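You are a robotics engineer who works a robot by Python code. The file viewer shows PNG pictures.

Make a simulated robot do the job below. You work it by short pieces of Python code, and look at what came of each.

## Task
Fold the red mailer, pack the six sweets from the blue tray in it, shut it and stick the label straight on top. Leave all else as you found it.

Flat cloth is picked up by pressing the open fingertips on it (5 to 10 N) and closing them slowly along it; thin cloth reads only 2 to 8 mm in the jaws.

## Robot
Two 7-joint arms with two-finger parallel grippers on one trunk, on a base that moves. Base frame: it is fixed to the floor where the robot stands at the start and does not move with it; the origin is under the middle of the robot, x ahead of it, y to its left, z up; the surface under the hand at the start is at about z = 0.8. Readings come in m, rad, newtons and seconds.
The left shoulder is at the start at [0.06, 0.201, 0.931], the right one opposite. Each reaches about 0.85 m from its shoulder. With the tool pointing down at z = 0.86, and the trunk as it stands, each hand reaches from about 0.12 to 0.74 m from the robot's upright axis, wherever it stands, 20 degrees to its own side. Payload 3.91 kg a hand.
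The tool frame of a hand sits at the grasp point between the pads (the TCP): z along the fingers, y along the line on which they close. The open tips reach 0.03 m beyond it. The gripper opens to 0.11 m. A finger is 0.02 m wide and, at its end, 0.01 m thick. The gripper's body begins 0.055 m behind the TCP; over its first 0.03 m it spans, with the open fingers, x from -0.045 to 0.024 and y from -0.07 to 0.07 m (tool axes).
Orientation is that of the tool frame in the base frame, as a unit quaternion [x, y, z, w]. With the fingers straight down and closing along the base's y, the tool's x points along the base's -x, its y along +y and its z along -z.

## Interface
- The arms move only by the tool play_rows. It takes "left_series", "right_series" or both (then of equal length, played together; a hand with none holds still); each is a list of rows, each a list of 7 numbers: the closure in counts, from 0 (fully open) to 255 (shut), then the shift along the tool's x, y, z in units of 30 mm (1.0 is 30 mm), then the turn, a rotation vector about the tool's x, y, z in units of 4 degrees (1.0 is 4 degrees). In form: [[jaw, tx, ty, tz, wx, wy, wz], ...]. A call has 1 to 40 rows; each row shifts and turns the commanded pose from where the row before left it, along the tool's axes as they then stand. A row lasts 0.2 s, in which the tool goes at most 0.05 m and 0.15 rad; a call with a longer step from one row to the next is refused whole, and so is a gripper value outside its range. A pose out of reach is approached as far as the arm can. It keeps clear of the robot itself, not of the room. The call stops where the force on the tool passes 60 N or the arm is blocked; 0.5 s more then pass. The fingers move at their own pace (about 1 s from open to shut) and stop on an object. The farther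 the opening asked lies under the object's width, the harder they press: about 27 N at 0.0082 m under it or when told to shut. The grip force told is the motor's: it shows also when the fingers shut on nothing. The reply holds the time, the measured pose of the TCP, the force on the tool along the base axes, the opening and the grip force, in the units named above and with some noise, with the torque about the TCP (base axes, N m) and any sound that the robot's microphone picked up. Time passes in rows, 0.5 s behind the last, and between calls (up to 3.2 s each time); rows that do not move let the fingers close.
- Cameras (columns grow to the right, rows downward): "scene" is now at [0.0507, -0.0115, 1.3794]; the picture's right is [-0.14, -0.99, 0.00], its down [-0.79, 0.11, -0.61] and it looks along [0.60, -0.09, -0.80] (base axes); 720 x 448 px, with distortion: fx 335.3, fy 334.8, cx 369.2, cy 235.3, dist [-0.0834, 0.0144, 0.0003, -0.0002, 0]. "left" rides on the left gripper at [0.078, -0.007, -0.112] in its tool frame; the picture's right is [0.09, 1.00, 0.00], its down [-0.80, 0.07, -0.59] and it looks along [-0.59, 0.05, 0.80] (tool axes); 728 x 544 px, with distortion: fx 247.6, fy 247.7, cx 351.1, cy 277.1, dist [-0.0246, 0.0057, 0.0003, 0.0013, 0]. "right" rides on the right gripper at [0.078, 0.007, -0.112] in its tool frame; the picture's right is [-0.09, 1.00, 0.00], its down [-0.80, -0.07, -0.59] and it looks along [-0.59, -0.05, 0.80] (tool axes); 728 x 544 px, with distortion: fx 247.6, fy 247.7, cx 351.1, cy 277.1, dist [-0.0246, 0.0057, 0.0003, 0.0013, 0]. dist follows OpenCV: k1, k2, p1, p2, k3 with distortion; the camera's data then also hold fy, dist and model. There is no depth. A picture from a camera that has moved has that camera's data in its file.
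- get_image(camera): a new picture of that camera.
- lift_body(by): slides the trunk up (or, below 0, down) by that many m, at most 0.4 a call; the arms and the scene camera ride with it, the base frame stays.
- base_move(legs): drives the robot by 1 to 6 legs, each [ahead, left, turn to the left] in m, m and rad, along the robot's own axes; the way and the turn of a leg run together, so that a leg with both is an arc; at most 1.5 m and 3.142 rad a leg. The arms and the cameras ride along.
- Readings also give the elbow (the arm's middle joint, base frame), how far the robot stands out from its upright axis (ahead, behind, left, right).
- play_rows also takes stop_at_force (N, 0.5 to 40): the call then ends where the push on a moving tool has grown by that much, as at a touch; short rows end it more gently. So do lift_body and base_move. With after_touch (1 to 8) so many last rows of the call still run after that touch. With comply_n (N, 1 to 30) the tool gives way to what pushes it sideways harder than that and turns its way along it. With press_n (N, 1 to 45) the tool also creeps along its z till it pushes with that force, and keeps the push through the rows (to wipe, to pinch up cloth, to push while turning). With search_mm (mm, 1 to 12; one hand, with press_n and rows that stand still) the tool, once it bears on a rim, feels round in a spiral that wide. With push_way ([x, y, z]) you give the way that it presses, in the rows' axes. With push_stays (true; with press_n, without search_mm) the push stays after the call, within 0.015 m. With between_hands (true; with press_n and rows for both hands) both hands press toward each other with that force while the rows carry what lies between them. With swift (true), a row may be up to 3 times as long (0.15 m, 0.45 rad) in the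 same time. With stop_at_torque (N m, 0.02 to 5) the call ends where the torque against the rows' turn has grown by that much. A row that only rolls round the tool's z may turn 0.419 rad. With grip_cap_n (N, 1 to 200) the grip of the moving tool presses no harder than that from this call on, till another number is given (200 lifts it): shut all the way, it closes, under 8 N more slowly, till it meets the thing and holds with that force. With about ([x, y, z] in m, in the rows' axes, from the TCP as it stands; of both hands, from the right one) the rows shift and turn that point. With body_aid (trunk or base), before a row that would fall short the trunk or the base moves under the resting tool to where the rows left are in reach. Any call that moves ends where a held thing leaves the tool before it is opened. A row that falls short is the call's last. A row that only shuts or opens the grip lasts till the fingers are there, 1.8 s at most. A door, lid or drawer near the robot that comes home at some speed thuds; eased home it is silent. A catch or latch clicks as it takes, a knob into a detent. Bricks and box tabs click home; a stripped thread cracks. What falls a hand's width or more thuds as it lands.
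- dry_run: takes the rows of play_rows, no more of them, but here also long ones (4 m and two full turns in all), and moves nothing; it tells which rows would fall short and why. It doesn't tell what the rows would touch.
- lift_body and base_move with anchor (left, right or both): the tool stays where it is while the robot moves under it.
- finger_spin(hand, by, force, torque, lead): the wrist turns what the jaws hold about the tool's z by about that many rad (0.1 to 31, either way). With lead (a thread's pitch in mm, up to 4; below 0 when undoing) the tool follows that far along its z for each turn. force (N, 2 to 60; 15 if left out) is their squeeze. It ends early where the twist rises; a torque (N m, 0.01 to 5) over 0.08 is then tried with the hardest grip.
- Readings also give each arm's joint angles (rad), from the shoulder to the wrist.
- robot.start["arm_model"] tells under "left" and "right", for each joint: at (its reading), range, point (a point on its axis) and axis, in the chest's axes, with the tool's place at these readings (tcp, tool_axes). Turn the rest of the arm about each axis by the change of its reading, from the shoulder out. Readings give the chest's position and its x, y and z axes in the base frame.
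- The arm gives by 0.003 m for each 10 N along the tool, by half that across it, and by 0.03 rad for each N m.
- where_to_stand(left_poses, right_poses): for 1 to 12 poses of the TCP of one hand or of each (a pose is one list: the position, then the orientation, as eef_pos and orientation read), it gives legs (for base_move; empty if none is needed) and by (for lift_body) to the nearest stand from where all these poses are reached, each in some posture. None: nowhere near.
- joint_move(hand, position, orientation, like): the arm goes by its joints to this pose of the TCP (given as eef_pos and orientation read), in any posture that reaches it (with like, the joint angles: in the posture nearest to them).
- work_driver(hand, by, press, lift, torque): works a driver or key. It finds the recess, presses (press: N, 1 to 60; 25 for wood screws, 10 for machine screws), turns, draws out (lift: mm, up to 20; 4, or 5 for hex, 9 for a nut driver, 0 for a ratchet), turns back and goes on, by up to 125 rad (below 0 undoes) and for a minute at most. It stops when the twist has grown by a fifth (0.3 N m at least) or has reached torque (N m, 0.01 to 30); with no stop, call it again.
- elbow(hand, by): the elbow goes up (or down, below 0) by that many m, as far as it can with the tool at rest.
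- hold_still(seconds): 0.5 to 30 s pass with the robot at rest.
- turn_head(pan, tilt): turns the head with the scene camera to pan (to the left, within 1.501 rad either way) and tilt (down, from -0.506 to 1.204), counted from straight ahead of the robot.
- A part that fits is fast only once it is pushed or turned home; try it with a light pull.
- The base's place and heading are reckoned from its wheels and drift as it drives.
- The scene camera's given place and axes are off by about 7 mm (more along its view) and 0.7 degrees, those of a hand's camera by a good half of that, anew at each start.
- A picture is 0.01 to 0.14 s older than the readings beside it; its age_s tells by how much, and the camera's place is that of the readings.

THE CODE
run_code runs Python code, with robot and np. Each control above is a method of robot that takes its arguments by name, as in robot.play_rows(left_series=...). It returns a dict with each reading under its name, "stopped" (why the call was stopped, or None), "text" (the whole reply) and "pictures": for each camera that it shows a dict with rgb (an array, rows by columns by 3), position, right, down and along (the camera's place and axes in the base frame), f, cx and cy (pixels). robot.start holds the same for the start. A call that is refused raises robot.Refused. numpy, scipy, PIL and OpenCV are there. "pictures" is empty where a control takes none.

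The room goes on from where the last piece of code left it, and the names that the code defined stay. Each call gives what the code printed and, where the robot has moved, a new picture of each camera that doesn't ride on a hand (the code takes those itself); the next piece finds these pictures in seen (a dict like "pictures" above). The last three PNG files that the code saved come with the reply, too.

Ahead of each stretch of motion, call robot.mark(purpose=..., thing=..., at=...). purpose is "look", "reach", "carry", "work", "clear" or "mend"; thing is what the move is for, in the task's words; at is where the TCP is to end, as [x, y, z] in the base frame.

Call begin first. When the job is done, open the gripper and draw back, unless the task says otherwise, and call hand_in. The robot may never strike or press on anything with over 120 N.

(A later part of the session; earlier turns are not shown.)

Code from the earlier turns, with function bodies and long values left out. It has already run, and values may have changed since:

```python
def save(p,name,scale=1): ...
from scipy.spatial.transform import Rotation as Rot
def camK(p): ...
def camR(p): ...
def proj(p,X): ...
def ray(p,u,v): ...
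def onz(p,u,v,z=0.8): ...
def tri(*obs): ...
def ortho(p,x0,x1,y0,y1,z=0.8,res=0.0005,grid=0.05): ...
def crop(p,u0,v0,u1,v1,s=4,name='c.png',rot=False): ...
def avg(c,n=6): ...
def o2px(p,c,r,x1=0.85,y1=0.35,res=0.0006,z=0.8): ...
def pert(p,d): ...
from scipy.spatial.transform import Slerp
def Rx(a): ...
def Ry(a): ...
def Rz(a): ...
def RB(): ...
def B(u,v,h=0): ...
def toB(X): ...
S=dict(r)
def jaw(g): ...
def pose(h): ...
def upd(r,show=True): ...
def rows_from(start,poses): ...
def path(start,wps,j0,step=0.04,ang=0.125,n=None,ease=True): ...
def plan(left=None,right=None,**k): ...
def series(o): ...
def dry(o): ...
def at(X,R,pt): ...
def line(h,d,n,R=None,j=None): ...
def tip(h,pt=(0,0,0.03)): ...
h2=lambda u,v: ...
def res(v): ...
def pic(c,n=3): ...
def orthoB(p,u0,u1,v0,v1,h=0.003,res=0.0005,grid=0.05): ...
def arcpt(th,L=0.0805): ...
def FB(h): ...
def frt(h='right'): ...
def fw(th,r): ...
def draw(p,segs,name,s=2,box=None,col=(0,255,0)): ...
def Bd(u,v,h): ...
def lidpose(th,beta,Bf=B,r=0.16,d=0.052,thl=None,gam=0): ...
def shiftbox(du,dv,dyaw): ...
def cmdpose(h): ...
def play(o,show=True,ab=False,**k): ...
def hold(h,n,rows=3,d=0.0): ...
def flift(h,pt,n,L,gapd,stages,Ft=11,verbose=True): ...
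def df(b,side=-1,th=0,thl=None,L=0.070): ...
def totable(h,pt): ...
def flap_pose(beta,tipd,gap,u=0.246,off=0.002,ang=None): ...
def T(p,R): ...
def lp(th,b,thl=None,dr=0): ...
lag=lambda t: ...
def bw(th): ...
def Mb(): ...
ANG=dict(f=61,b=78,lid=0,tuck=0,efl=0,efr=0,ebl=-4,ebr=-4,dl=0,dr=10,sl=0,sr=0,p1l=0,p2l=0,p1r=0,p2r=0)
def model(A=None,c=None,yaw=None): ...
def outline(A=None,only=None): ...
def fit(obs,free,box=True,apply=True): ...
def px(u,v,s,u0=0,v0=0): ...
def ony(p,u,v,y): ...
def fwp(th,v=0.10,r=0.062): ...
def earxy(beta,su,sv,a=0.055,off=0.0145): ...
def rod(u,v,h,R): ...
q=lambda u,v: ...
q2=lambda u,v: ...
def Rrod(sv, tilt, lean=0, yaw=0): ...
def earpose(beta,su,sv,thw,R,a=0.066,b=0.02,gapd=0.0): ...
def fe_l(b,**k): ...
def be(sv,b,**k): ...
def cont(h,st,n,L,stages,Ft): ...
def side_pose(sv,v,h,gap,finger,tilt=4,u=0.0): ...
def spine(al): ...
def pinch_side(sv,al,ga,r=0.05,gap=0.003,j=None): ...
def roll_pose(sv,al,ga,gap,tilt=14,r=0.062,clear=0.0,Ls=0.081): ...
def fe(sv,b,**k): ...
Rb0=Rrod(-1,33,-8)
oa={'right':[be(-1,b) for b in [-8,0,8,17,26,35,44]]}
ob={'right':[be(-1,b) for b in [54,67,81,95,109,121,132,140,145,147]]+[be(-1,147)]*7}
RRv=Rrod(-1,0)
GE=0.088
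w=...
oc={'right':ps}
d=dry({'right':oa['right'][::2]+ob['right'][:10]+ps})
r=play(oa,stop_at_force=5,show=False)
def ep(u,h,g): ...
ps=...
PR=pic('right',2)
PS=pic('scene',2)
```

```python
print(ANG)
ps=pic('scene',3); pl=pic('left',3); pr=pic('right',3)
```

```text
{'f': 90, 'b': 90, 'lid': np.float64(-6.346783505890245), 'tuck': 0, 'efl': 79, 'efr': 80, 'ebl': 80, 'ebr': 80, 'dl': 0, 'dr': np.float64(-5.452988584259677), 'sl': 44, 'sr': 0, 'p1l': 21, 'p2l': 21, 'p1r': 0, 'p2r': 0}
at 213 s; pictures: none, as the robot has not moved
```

```python
crop(ps,180,60,600,400,3,'a.png'); save(pl,'b.png',2); save(pr,'c.png',2)
upd(robot.start if False else {**S,'text':''},True)
```

```text
t 213.3 stopped: None
  left p [ 0.4702 -0.0857  0.8332] box [-0.0019  0.0371  0.0332] z [-0.002  0.002 -1.   ] y [0.    1.    0.002] F [-2.7, 2.7, 24.6] T [0.25, -0.04, 0.01] gap 0.0947 0.1
  right p [ 0.4259 -0.2586  0.9095] box [ 0.0016 -0.1413  0.1095] z [ 0.01 -0.   -1.  ] y [-1.     0.003 -0.01 ] F [2.2, -2.8, 16.3] T [-0.1, -0.01, 0.03] gap 0.0449 0.0
  >>
at 213 s; pictures: a.png, b.png, c.png
```

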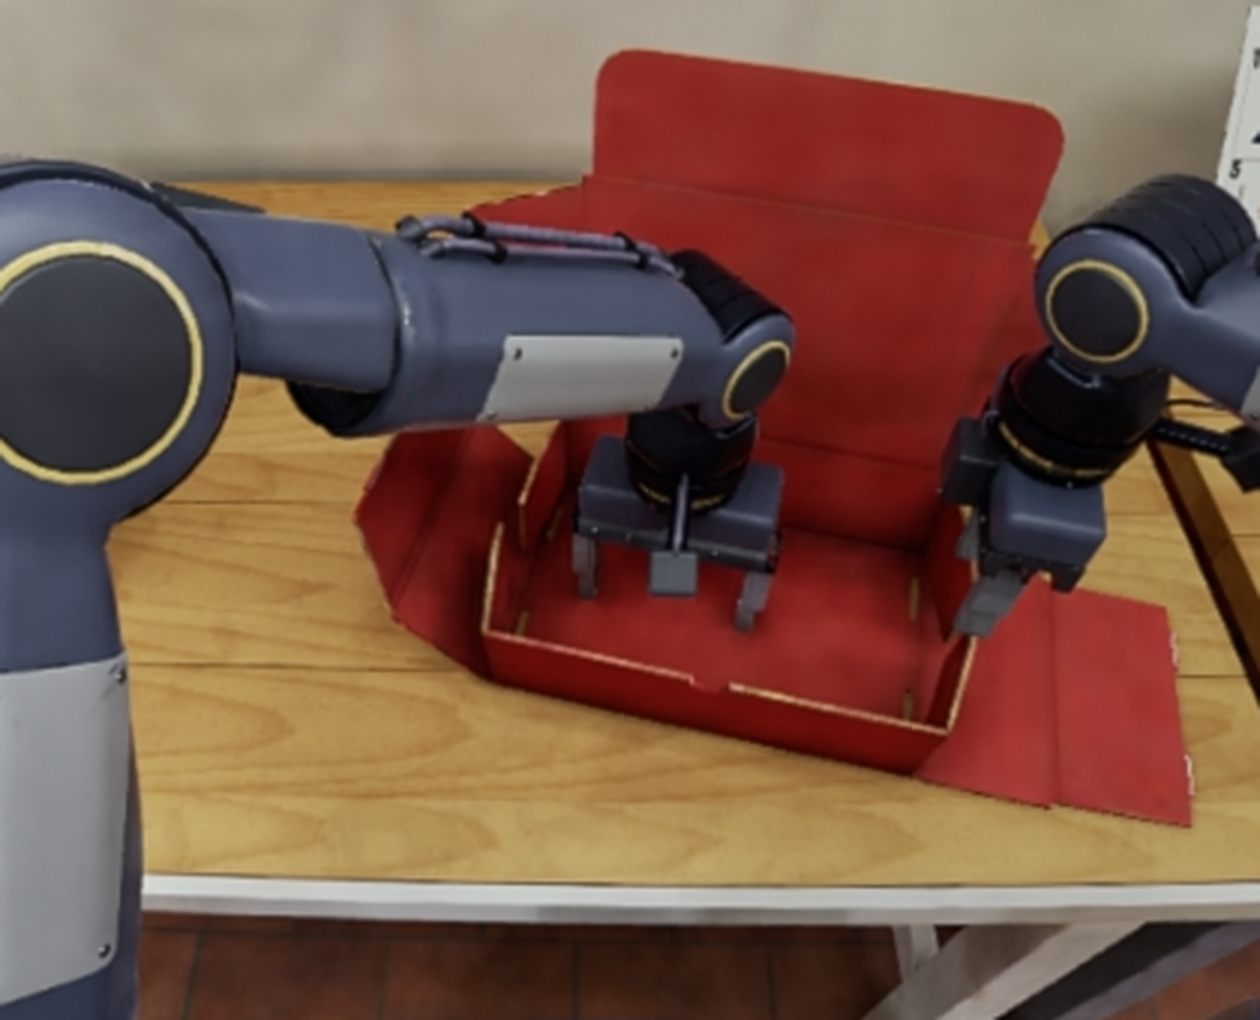

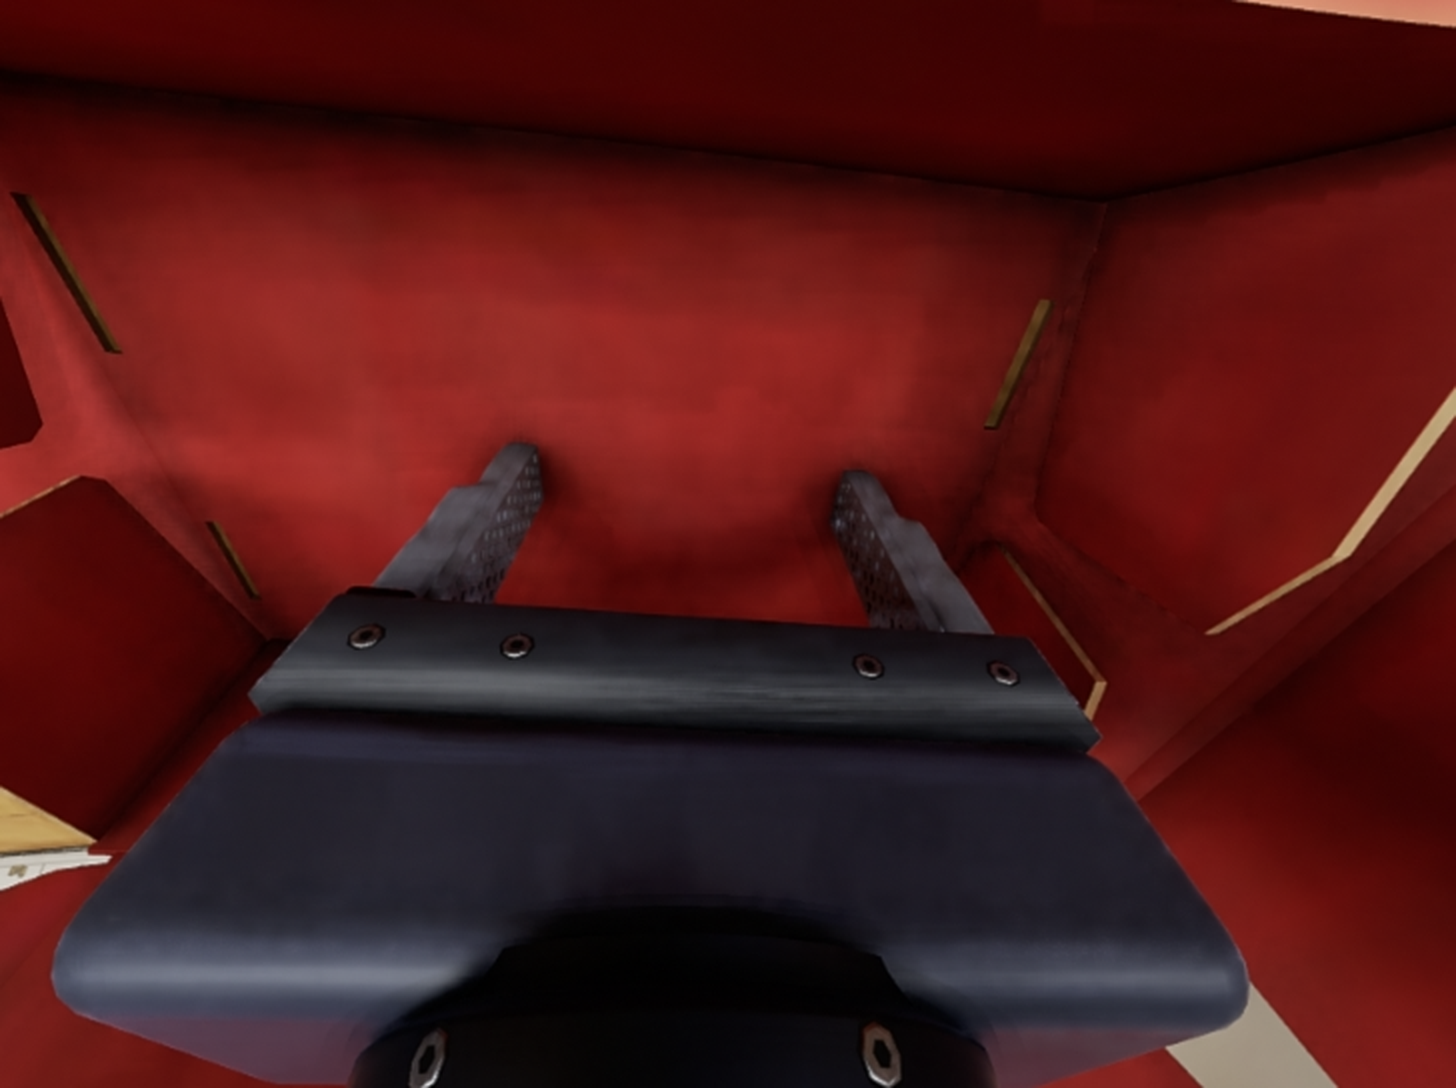

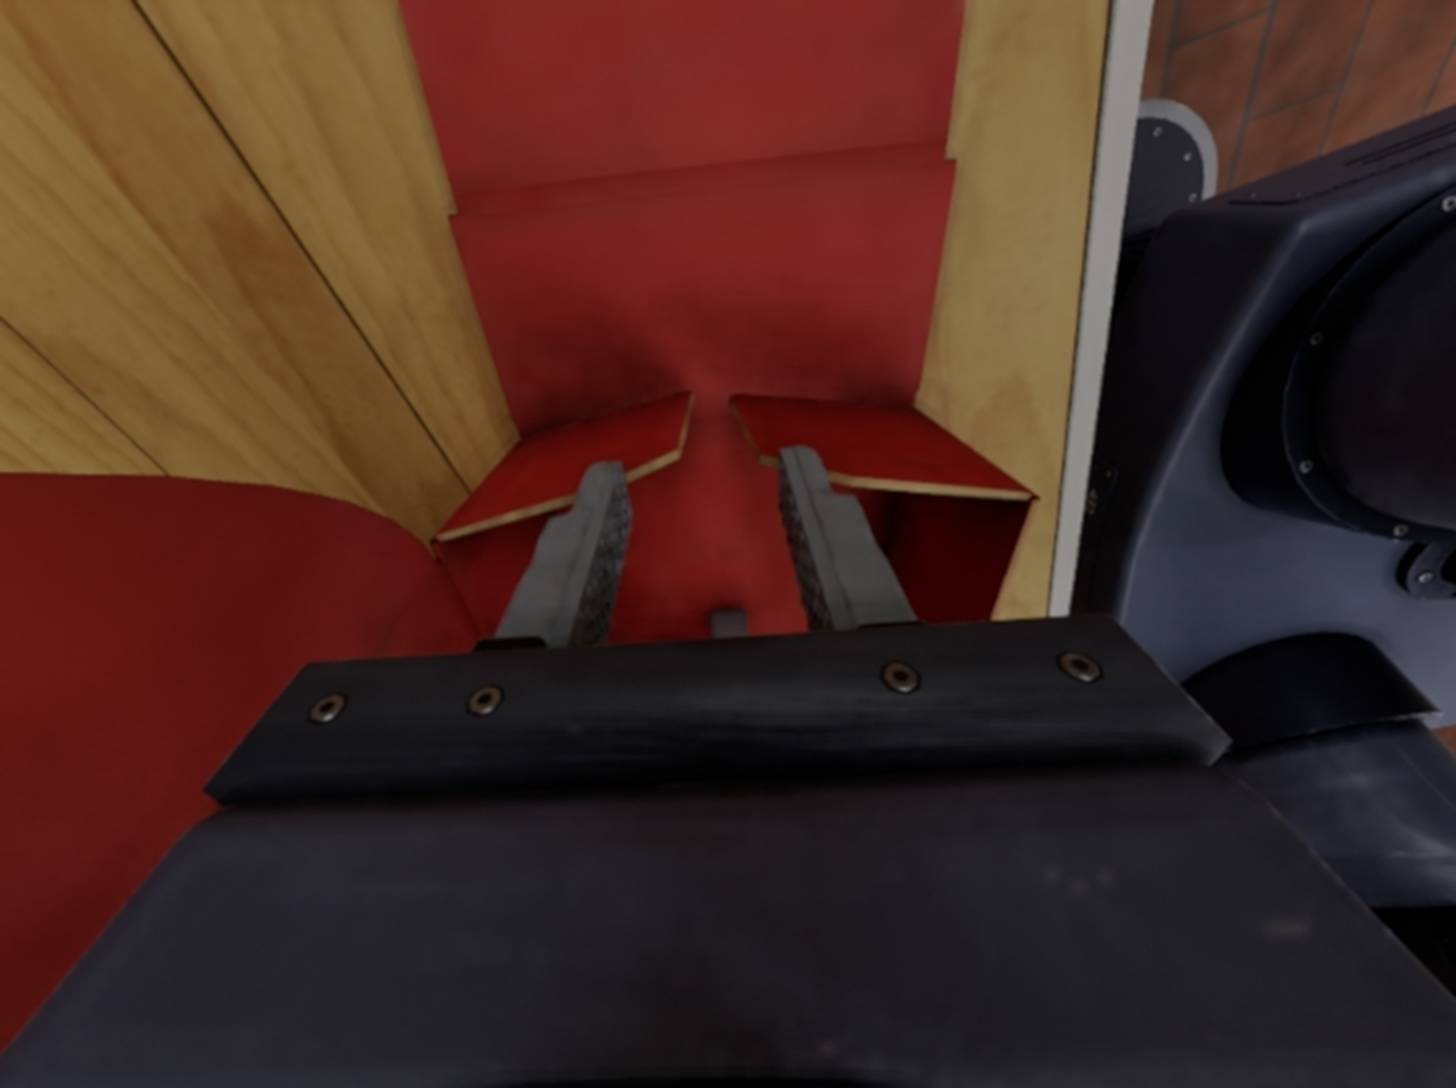

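```python
obs=[(pr,'efr',5,*px(1035,495,2)),(pr,'efr',3,*px(762,460,2)),(pr,'efr',2,*px(730,400,2)),(pr,'ebr',5,*px(437,540,2)),(pr,'ebr',3,*px(680,453,2)),(pr,'ebr',2,*px(692,394,2)),
(pl,'efl',4,*px(1337,557,2)),(pl,'efl',3,*px(1210,630,2)),(pl,'ebl',4,*px(1103,682,2)),(pl,'ebl',3,*px(1009,553,2)),(pl,'base',1,*px(1105,205,2)),
(ps,'f',3,*px(947,731,3,180,60)),(ps,'f',2,*px(486,630,3,180,60))]
try: fit(obs,['f','b','efr','ebr','efl','ebl'],apply=False)
except Exception as e: print(e)
```

```text
{'f': np.float64(77.3), 'b': np.float64(101.9), 'efr': np.float64(79.5), 'ebr': np.float64(86.6), 'efl': np.float64(82.5), 'ebl': np.float64(84.8)} [ 0.0055 -0.0067  2.1694] res [  -7.4  -13.8   -7.8   -1.1  -12.3   -0.3   16.8   -6.    10.3   -3.
   -7.5    2.8    0.4  -12.3   -1.1    1.6  -32.     0.4   20.8   12.6
  -14.    -3.  -145.4  -15.6    3.9    4.4]
at 213 s; pictures: none, as the robot has not moved
```

```python
obs[-2]=(ps,'f',1,*px(947,731,3,180,60))
fit(obs,['f','b','efr','ebr','efl','ebl'],apply=False)
fit(obs[:6],['f','b','efr','ebr'],apply=False)
fit(obs[6:11],['f','b','efl','ebl'],apply=False)
A=dict(f=84,b=89)
draw(pr,outline(A,['base','f','b','efr','ebr','sr']),'a.png',4,(190,160,560,330))
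draw(pl,outline(A,['base','f','b','efl','ebl','sl','slotl','slotr']),'b.png',3,(380,60,728,420))
```

```text
{'f': np.float64(77.6), 'b': np.float64(101.6), 'efr': np.float64(74.3), 'ebr': np.float64(81.0), 'efl': np.float64(87.8), 'ebl': np.float64(90.6)} [7.0000e-03 6.0000e-04 1.9322e+00] res [ -9.7  -2.4  -4.1  -1.5  -9.1  -0.6  21.7   2.9  10.   -3.2  -7.6   2.5
   4.5  -8.8  -3.9   3.7 -28.8   1.3  19.7  13.2   1.5  -1.2   1.7  -2.5
  -0.6   3.2]
{'f': np.float64(81.5), 'b': np.float64(86.6), 'efr': np.float64(78.3), 'ebr': np.float64(77.3)} [ 0.0016 -0.0009 -0.0879] res [-2.2 -1.2  1.6  0.2  0.5  0.2  2.  -1.4 -1.6  0.5  0.   0.1]
{'f': np.float64(80.3), 'b': np.float64(107.9), 'efl': np.float64(99.1), 'ebl': np.float64(110.5)} [ 0.0544  0.0271 22.0273] res [ -2.6  -1.4   2.6   4.   -7.5 -10.6   7.9  11.1   0.8  -3.3]
at 213 s; pictures: a.png, b.png
```

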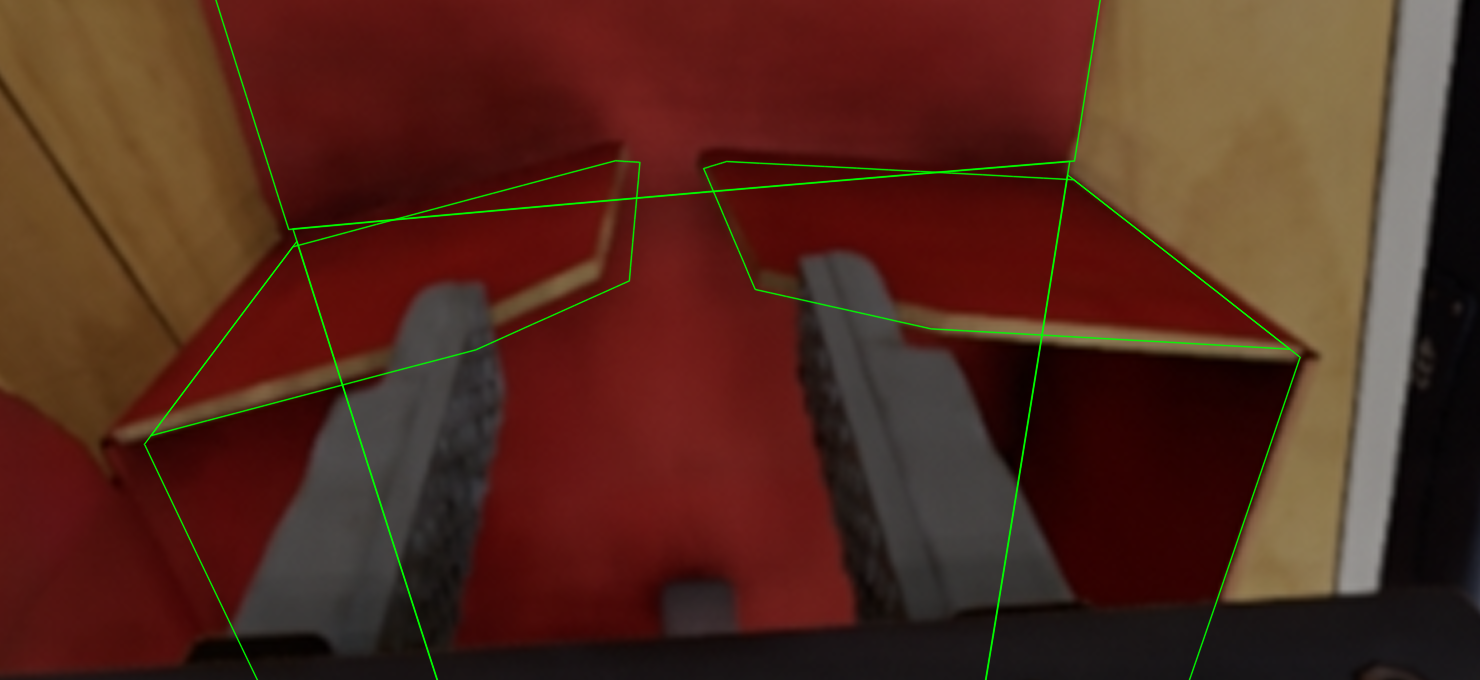

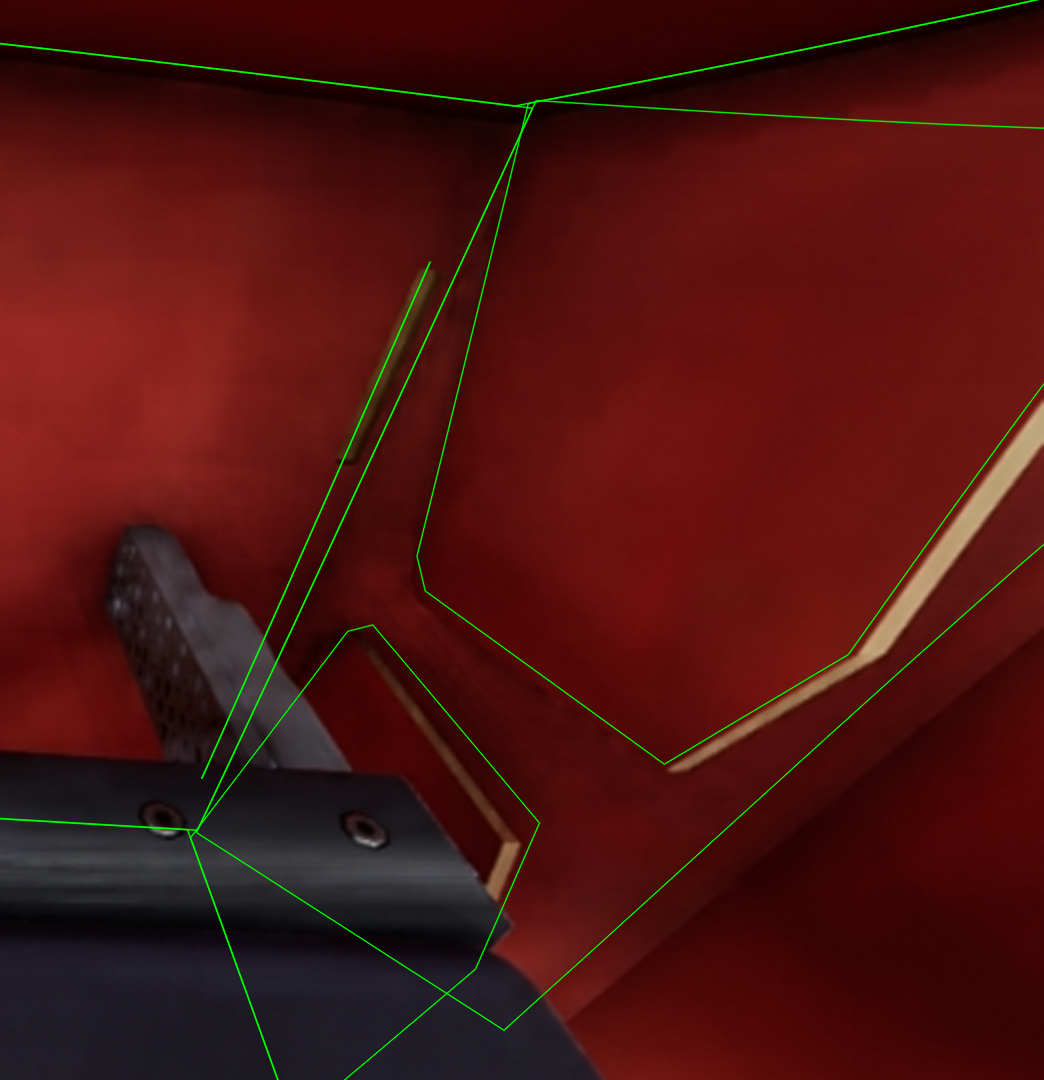

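```python
robot.mark(purpose='work',thing='mailer walls and ears',at=list(B(0.004,-0.139,0.104)))
p0,R0r=pose('right'); t0=tip('right')
Rt=RB()@Ry(-4.5)@RB().T@Rrod(-1,0)
print((RB().T@Rt).round(3))
t1=np.array([0.0045,-0.1395,0.0738])
sl=Slerp([0,1],Rot.from_matrix(np.array([R0r,Rt])))
rows=[]
for i in range(1,5):
    R=sl(i/4).as_matrix(); rows.append((at(B(*(t0+(t1-t0)*i/4)),R,[0,0,0.03]),R,jaw(0.045-0.0036*i)))
rows+= [rows[-1]]*2
F=np.array(S['right_contact_force'])
# keep the preload: rows are taken relative to the measured pose
play({'right':rows}); print(tip('right').round(4),FB('right').round(1))
pr=pic('right',2); pl=pic('left',2)
A=dict(f=90,b=90)
draw(pr,outline(A,['base','f','b','efr','ebr','sr']),'a.png',4,(190,160,560,330))
draw(pl,outline(A,['base','f','b','efl','ebl','sl','slotl','slotr']),'b.png',3,(380,60,728,420))
```

```text
[[-0.    -0.997  0.078]
 [-1.     0.    -0.   ]
 [-0.    -0.078 -0.997]]
t 214.7 stopped: None
  left p [ 0.4701 -0.0857  0.8332] box [-0.002   0.0371  0.0332] z [-0.002  0.002 -1.   ] y [0.    1.    0.002] F [-1.6, 3.0, 23.0] T [0.23, 0.0, 0.01] gap 0.0947 0.1
  right p [ 0.4259 -0.2568  0.9025] box [ 0.0011 -0.1396  0.1025] z [ 0.079 -0.008 -0.997] y [-0.997 -0.003 -0.079] F [0.9, -2.5, 16.1] T [-0.11, -0.08, 0.01] gap 0.0281 0.1
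  >> right joints allow a turn about the tool's z of: [3.84, -2.618]
[ 0.0035 -0.1398  0.0726] [ 1.5 -2.2 16.1]
at 215 s; pictures: scene, a.png, b.png
```

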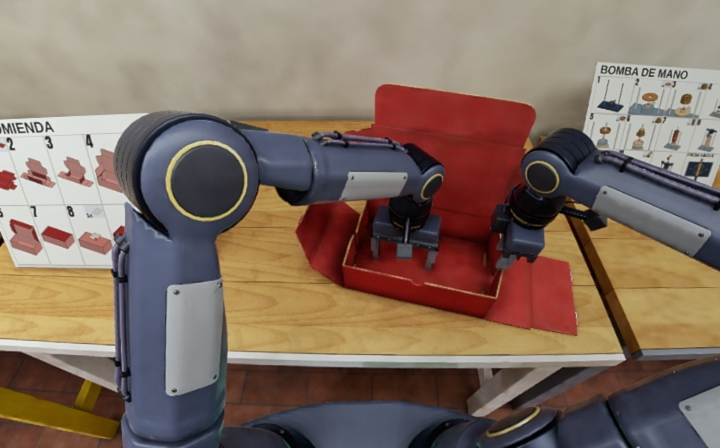

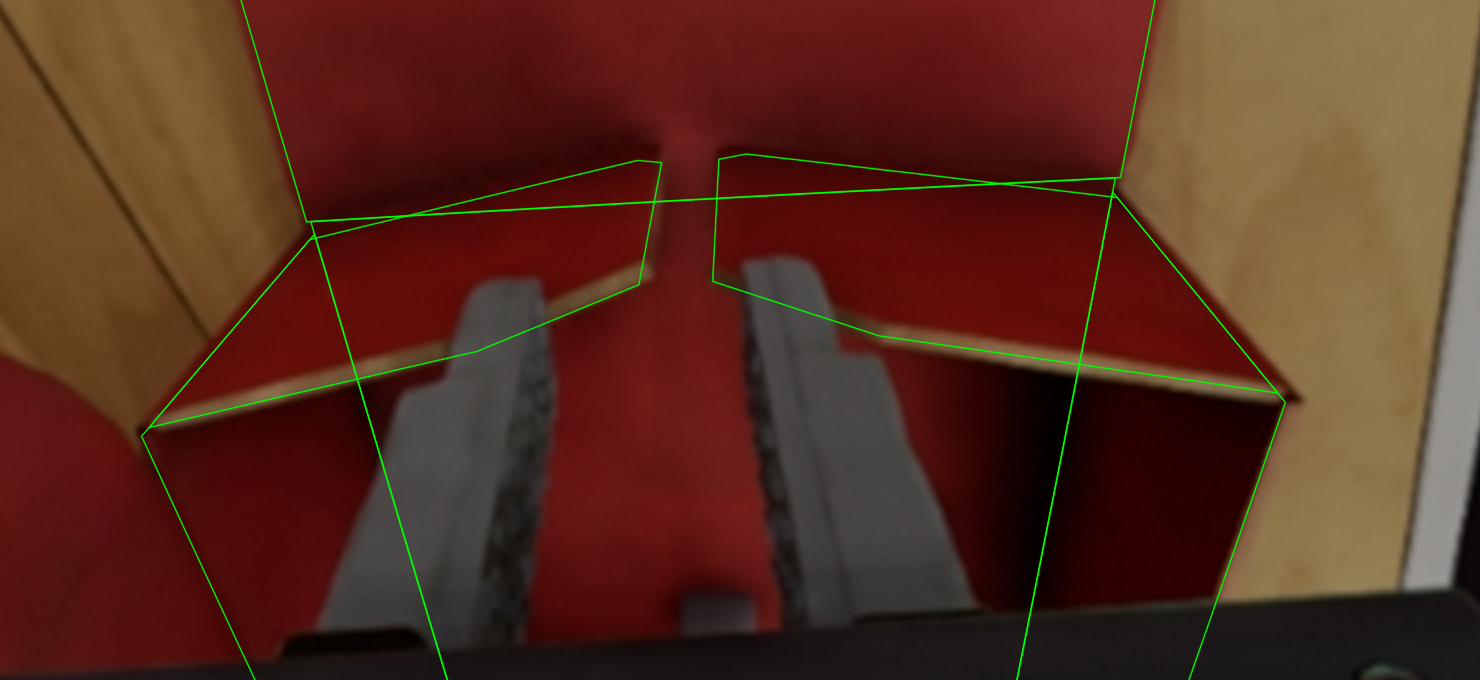

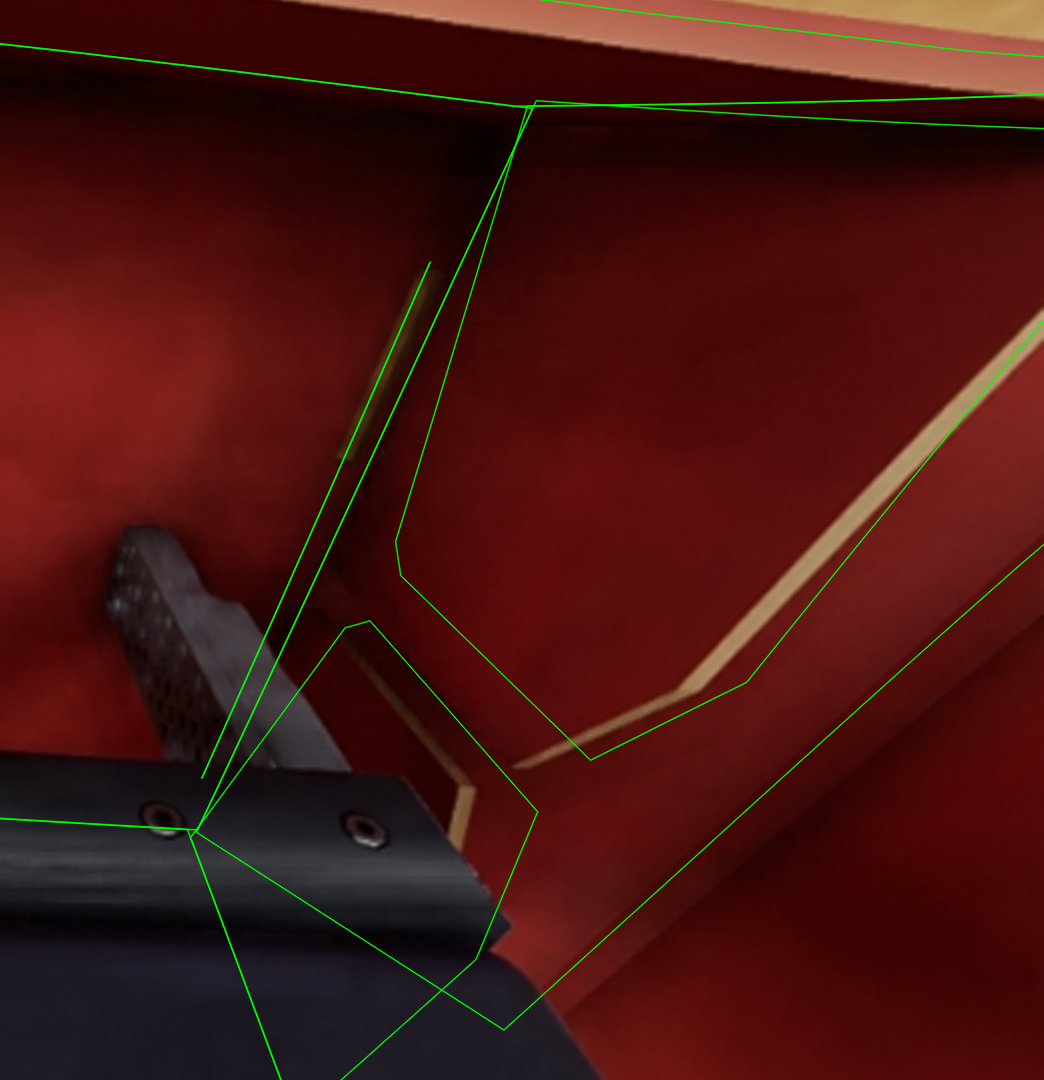

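```python
ANG.update(f=90,b=90,efl=86,ebl=87,efr=79,ebr=79)
ps=pic('scene',3)
draw(ps,outline(None,['sl','pl','il','f','efl','ebl','dl','lid','b']),'a.png',6,(270,110,420,300))
crop(ps,270,110,420,300,6,'b.png')
draw(pl,outline(None,['sl','pl','il']),'c.png',2)
```

```text
at 215 s; pictures: a.png, b.png, c.png
```

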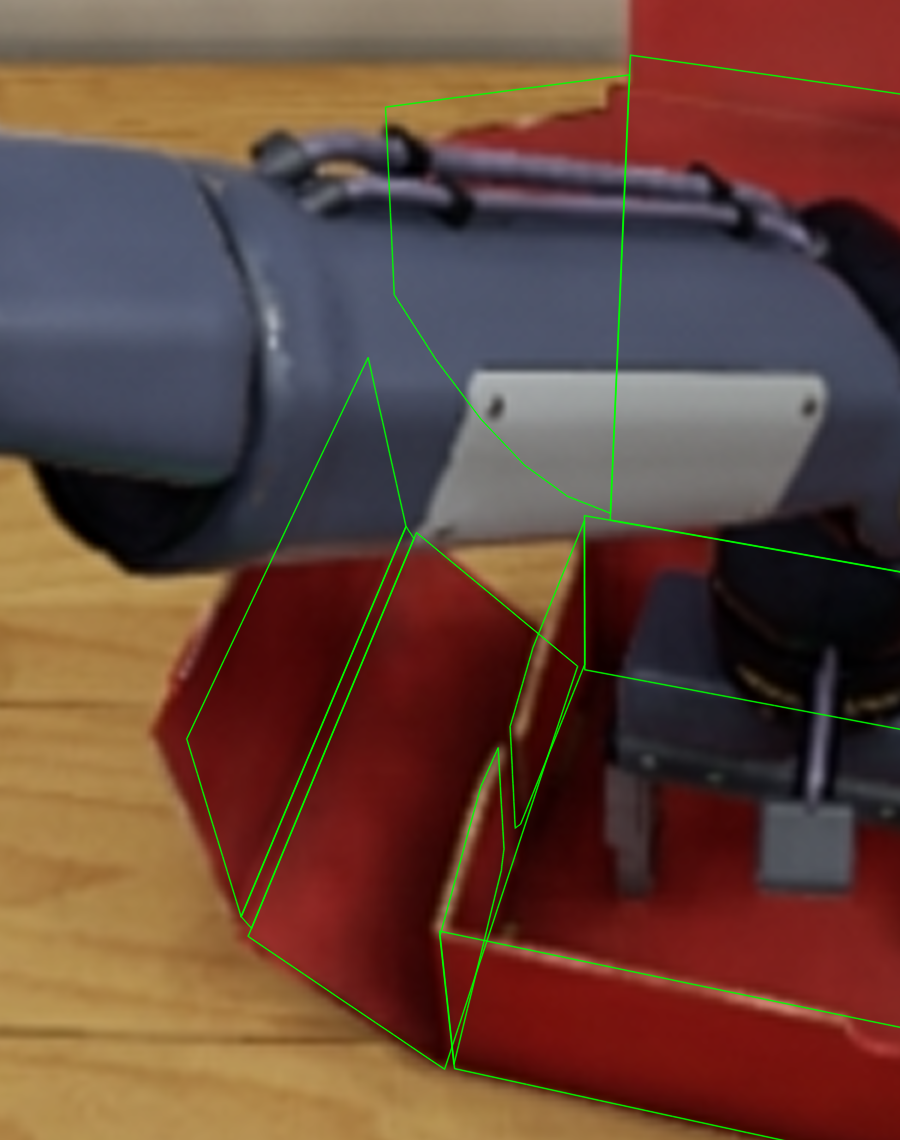

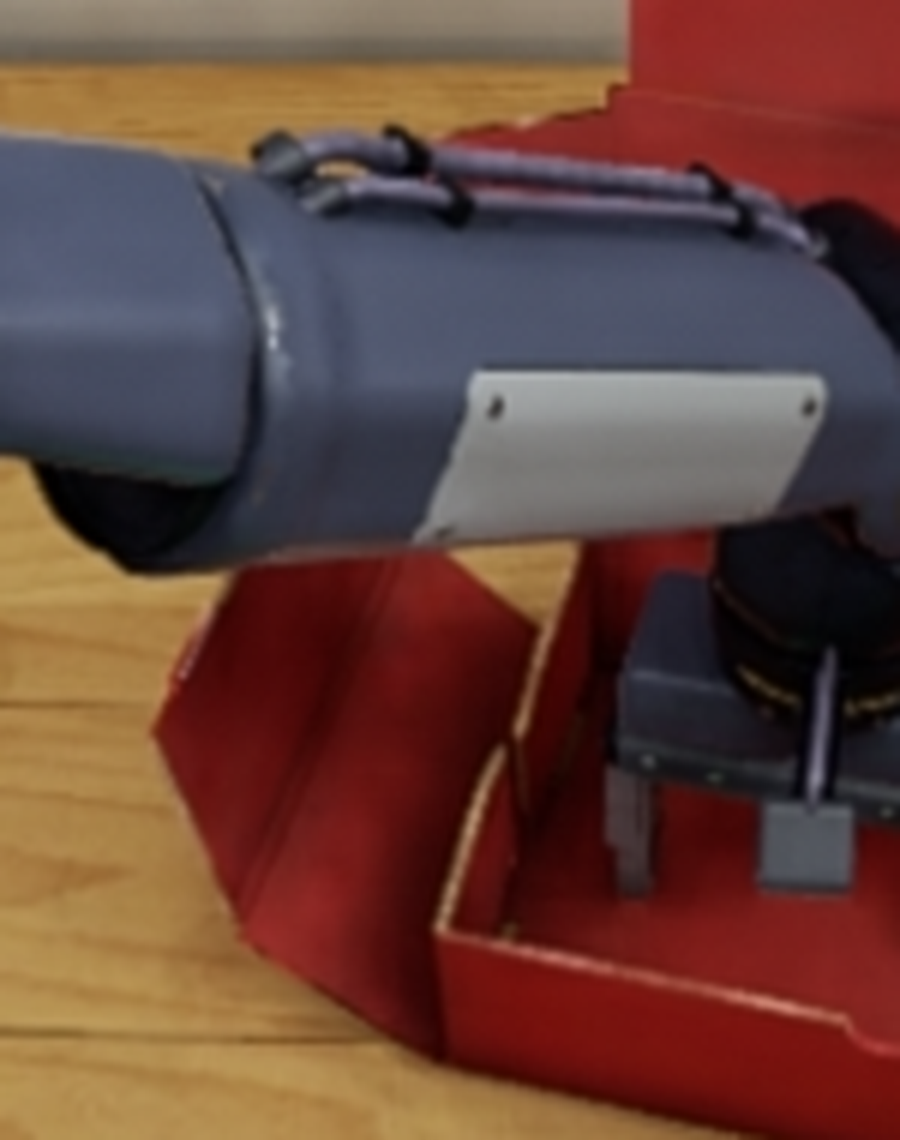

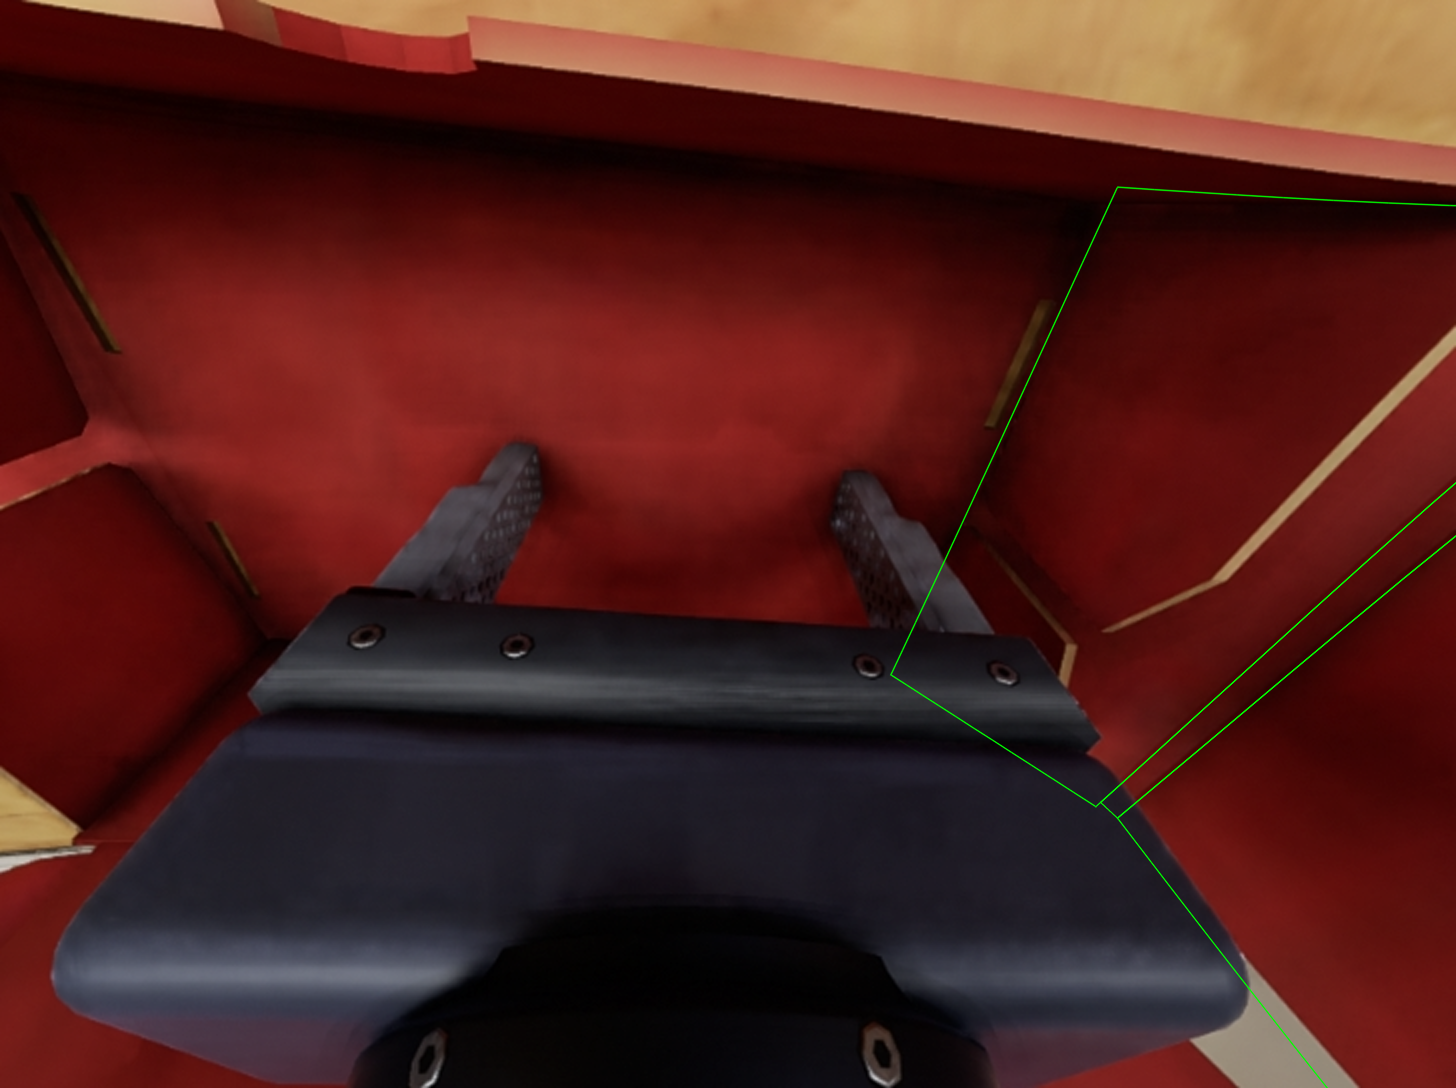

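```python
pL,RL=pose('left')
seq=[(46,92),(53,103),(60,115),(67,127),(73,139),(79,151),(84,163)]
w=[(B(0,0.045,0.12),RL,jaw(0.092)),side_pose(1,0.085,0.172,0.088,'i',tilt=5),side_pose(1,0.19,0.172,0.085,'i',tilt=11),side_pose(1,0.232,0.157,0.085,'i',tilt=14),roll_pose(1,42,81,.085,clear=0.008)]
o1=plan(left=w,step=0.035)
r_=[roll_pose(1,42,82,.085,clear=0.002)]+[roll_pose(1,a,g,.085) for a,g in seq]
o2={'left':path(o1['left'][-1][:2],r_,jaw(0.085),step=0.012)}
print(len(o1['left']),len(o2['left']))
for p,R,j in o1['left']+o2['left']:
    g=0.11*(1-j/255); print(toB(p+R@[0,-g/2-.01,.03]).round(3),toB(p+R@[0,g/2+.01,.03]).round(3))
dry({'left':o1['left']+o2['left']})
```

```text
14 15
[-0.002 -0.02   0.016] [-0.002  0.095  0.016]
[-0.002 -0.018  0.042] [-0.002  0.096  0.042]
[-0.001 -0.014  0.074] [-0.001  0.099  0.074]
[ 0.    -0.007  0.102] [0.    0.104 0.101]
[0.001 0.012 0.133] [0.001 0.123 0.129]
[0.    0.041 0.159] [0.    0.15  0.153]
[0.    0.071 0.172] [0.    0.179 0.163]
[-0.     0.101  0.174] [0.    0.207 0.162]
[0.    0.134 0.175] [0.    0.239 0.159]
[-0.     0.168  0.174] [-0.     0.271  0.155]
[-0.     0.203  0.17 ] [-0.     0.305  0.148]
[-0.     0.222  0.156] [0.    0.324 0.13 ]
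[-0.     0.219  0.132] [0.    0.321 0.107]
[0.    0.214 0.118] [0.    0.316 0.093]
[0.    0.21  0.119] [0.    0.312 0.094]
[-0.     0.202  0.121] [0.    0.304 0.096]
[0.    0.192 0.125] [0.    0.294 0.1  ]
[0.    0.182 0.129] [0.    0.283 0.104]
[0.    0.171 0.132] [0.    0.273 0.107]
[0.    0.16  0.134] [0.    0.262 0.108]
[0.    0.149 0.135] [0.    0.251 0.109]
[0.    0.138 0.134] [0.    0.24  0.109]
[0.    0.127 0.133] [0.    0.229 0.108]
[0.    0.116 0.13 ] [0.    0.218 0.105]
[-0.     0.106  0.127] [-0.     0.208  0.101]
[0.    0.096 0.122] [0.    0.197 0.096]
[-0.     0.086  0.116] [-0.     0.188  0.09 ]
[0.   0.08 0.11] [-0.     0.182  0.085]
[0.    0.077 0.107] [-0.     0.179  0.082]
every row is in reach
at 215 s; pictures: scene
```

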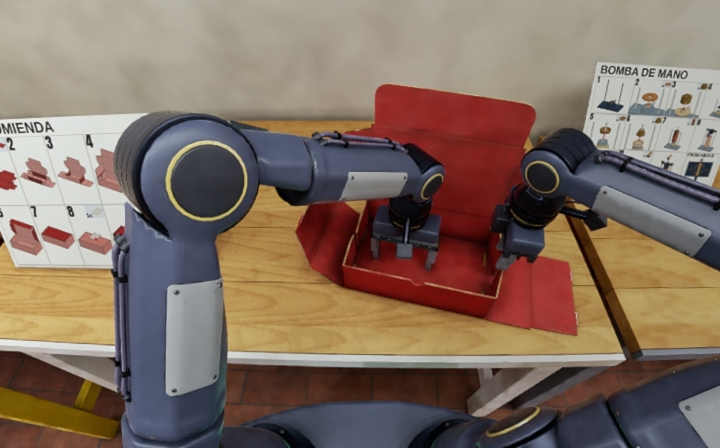

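```python
robot.mark(purpose='reach',thing='left inner wall of the mailer',at=list(o1['left'][-1][0]))
o1['left']=[(p,R,jaw(0.095) if i<2 else jaw(0.085)) for i,(p,R,j) in enumerate(o1['left'])]
play(o1,ab=True,show=False); print(tip('left').round(4),FB('left').round(1),'right',tip('right').round(4),FB('right').round(1))
robot.mark(purpose='work',thing='left side wall of the mailer',at=list(o2['left'][-1][0]))
play(o2); print(FB('left').round(1),FB('right').round(1))
pl=pic('left',2); ps=pic('scene',2)
A=dict(sl=84,p1l=40,p2l=39)
draw(pl,outline(A,['sl','pl','il','f','b','efl']),'a.png',2)
draw(ps,outline(A,['sl','pl','il','f','b']),'b.png',4,(260,130,540,340))
```

```text
[-0.0005  0.2669  0.1013] [ 0.2  0.3 -0.4] right [ 0.0041 -0.1391  0.074 ] [-1.2 -3.6 15.6]
t 221.1 stopped: None
  left p [0.4999 0.0079 0.9251] box [0.0017 0.1353 0.1251] z [-0.004 -0.239 -0.971] y [-0.     0.971 -0.239] F [0.3, 0.9, 1.0] T [-0.04, 0.01, 0.02] gap 0.0843 0.1
  right p [ 0.4268 -0.2562  0.9039] box [ 0.0018 -0.1387  0.1039] z [ 0.079 -0.008 -0.997] y [-0.997 -0.003 -0.079] F [-1.5, -1.9, 16.4] T [-0.08, -0.05, 0.01] gap 0.028 0.0
  >> left joints allow a turn about the tool's z of: [3.84, -3.491]
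[0.  0.9 1. ] [-0.9 -2.2 16.4]
at 221 s; pictures: scene, a.png, b.png
```

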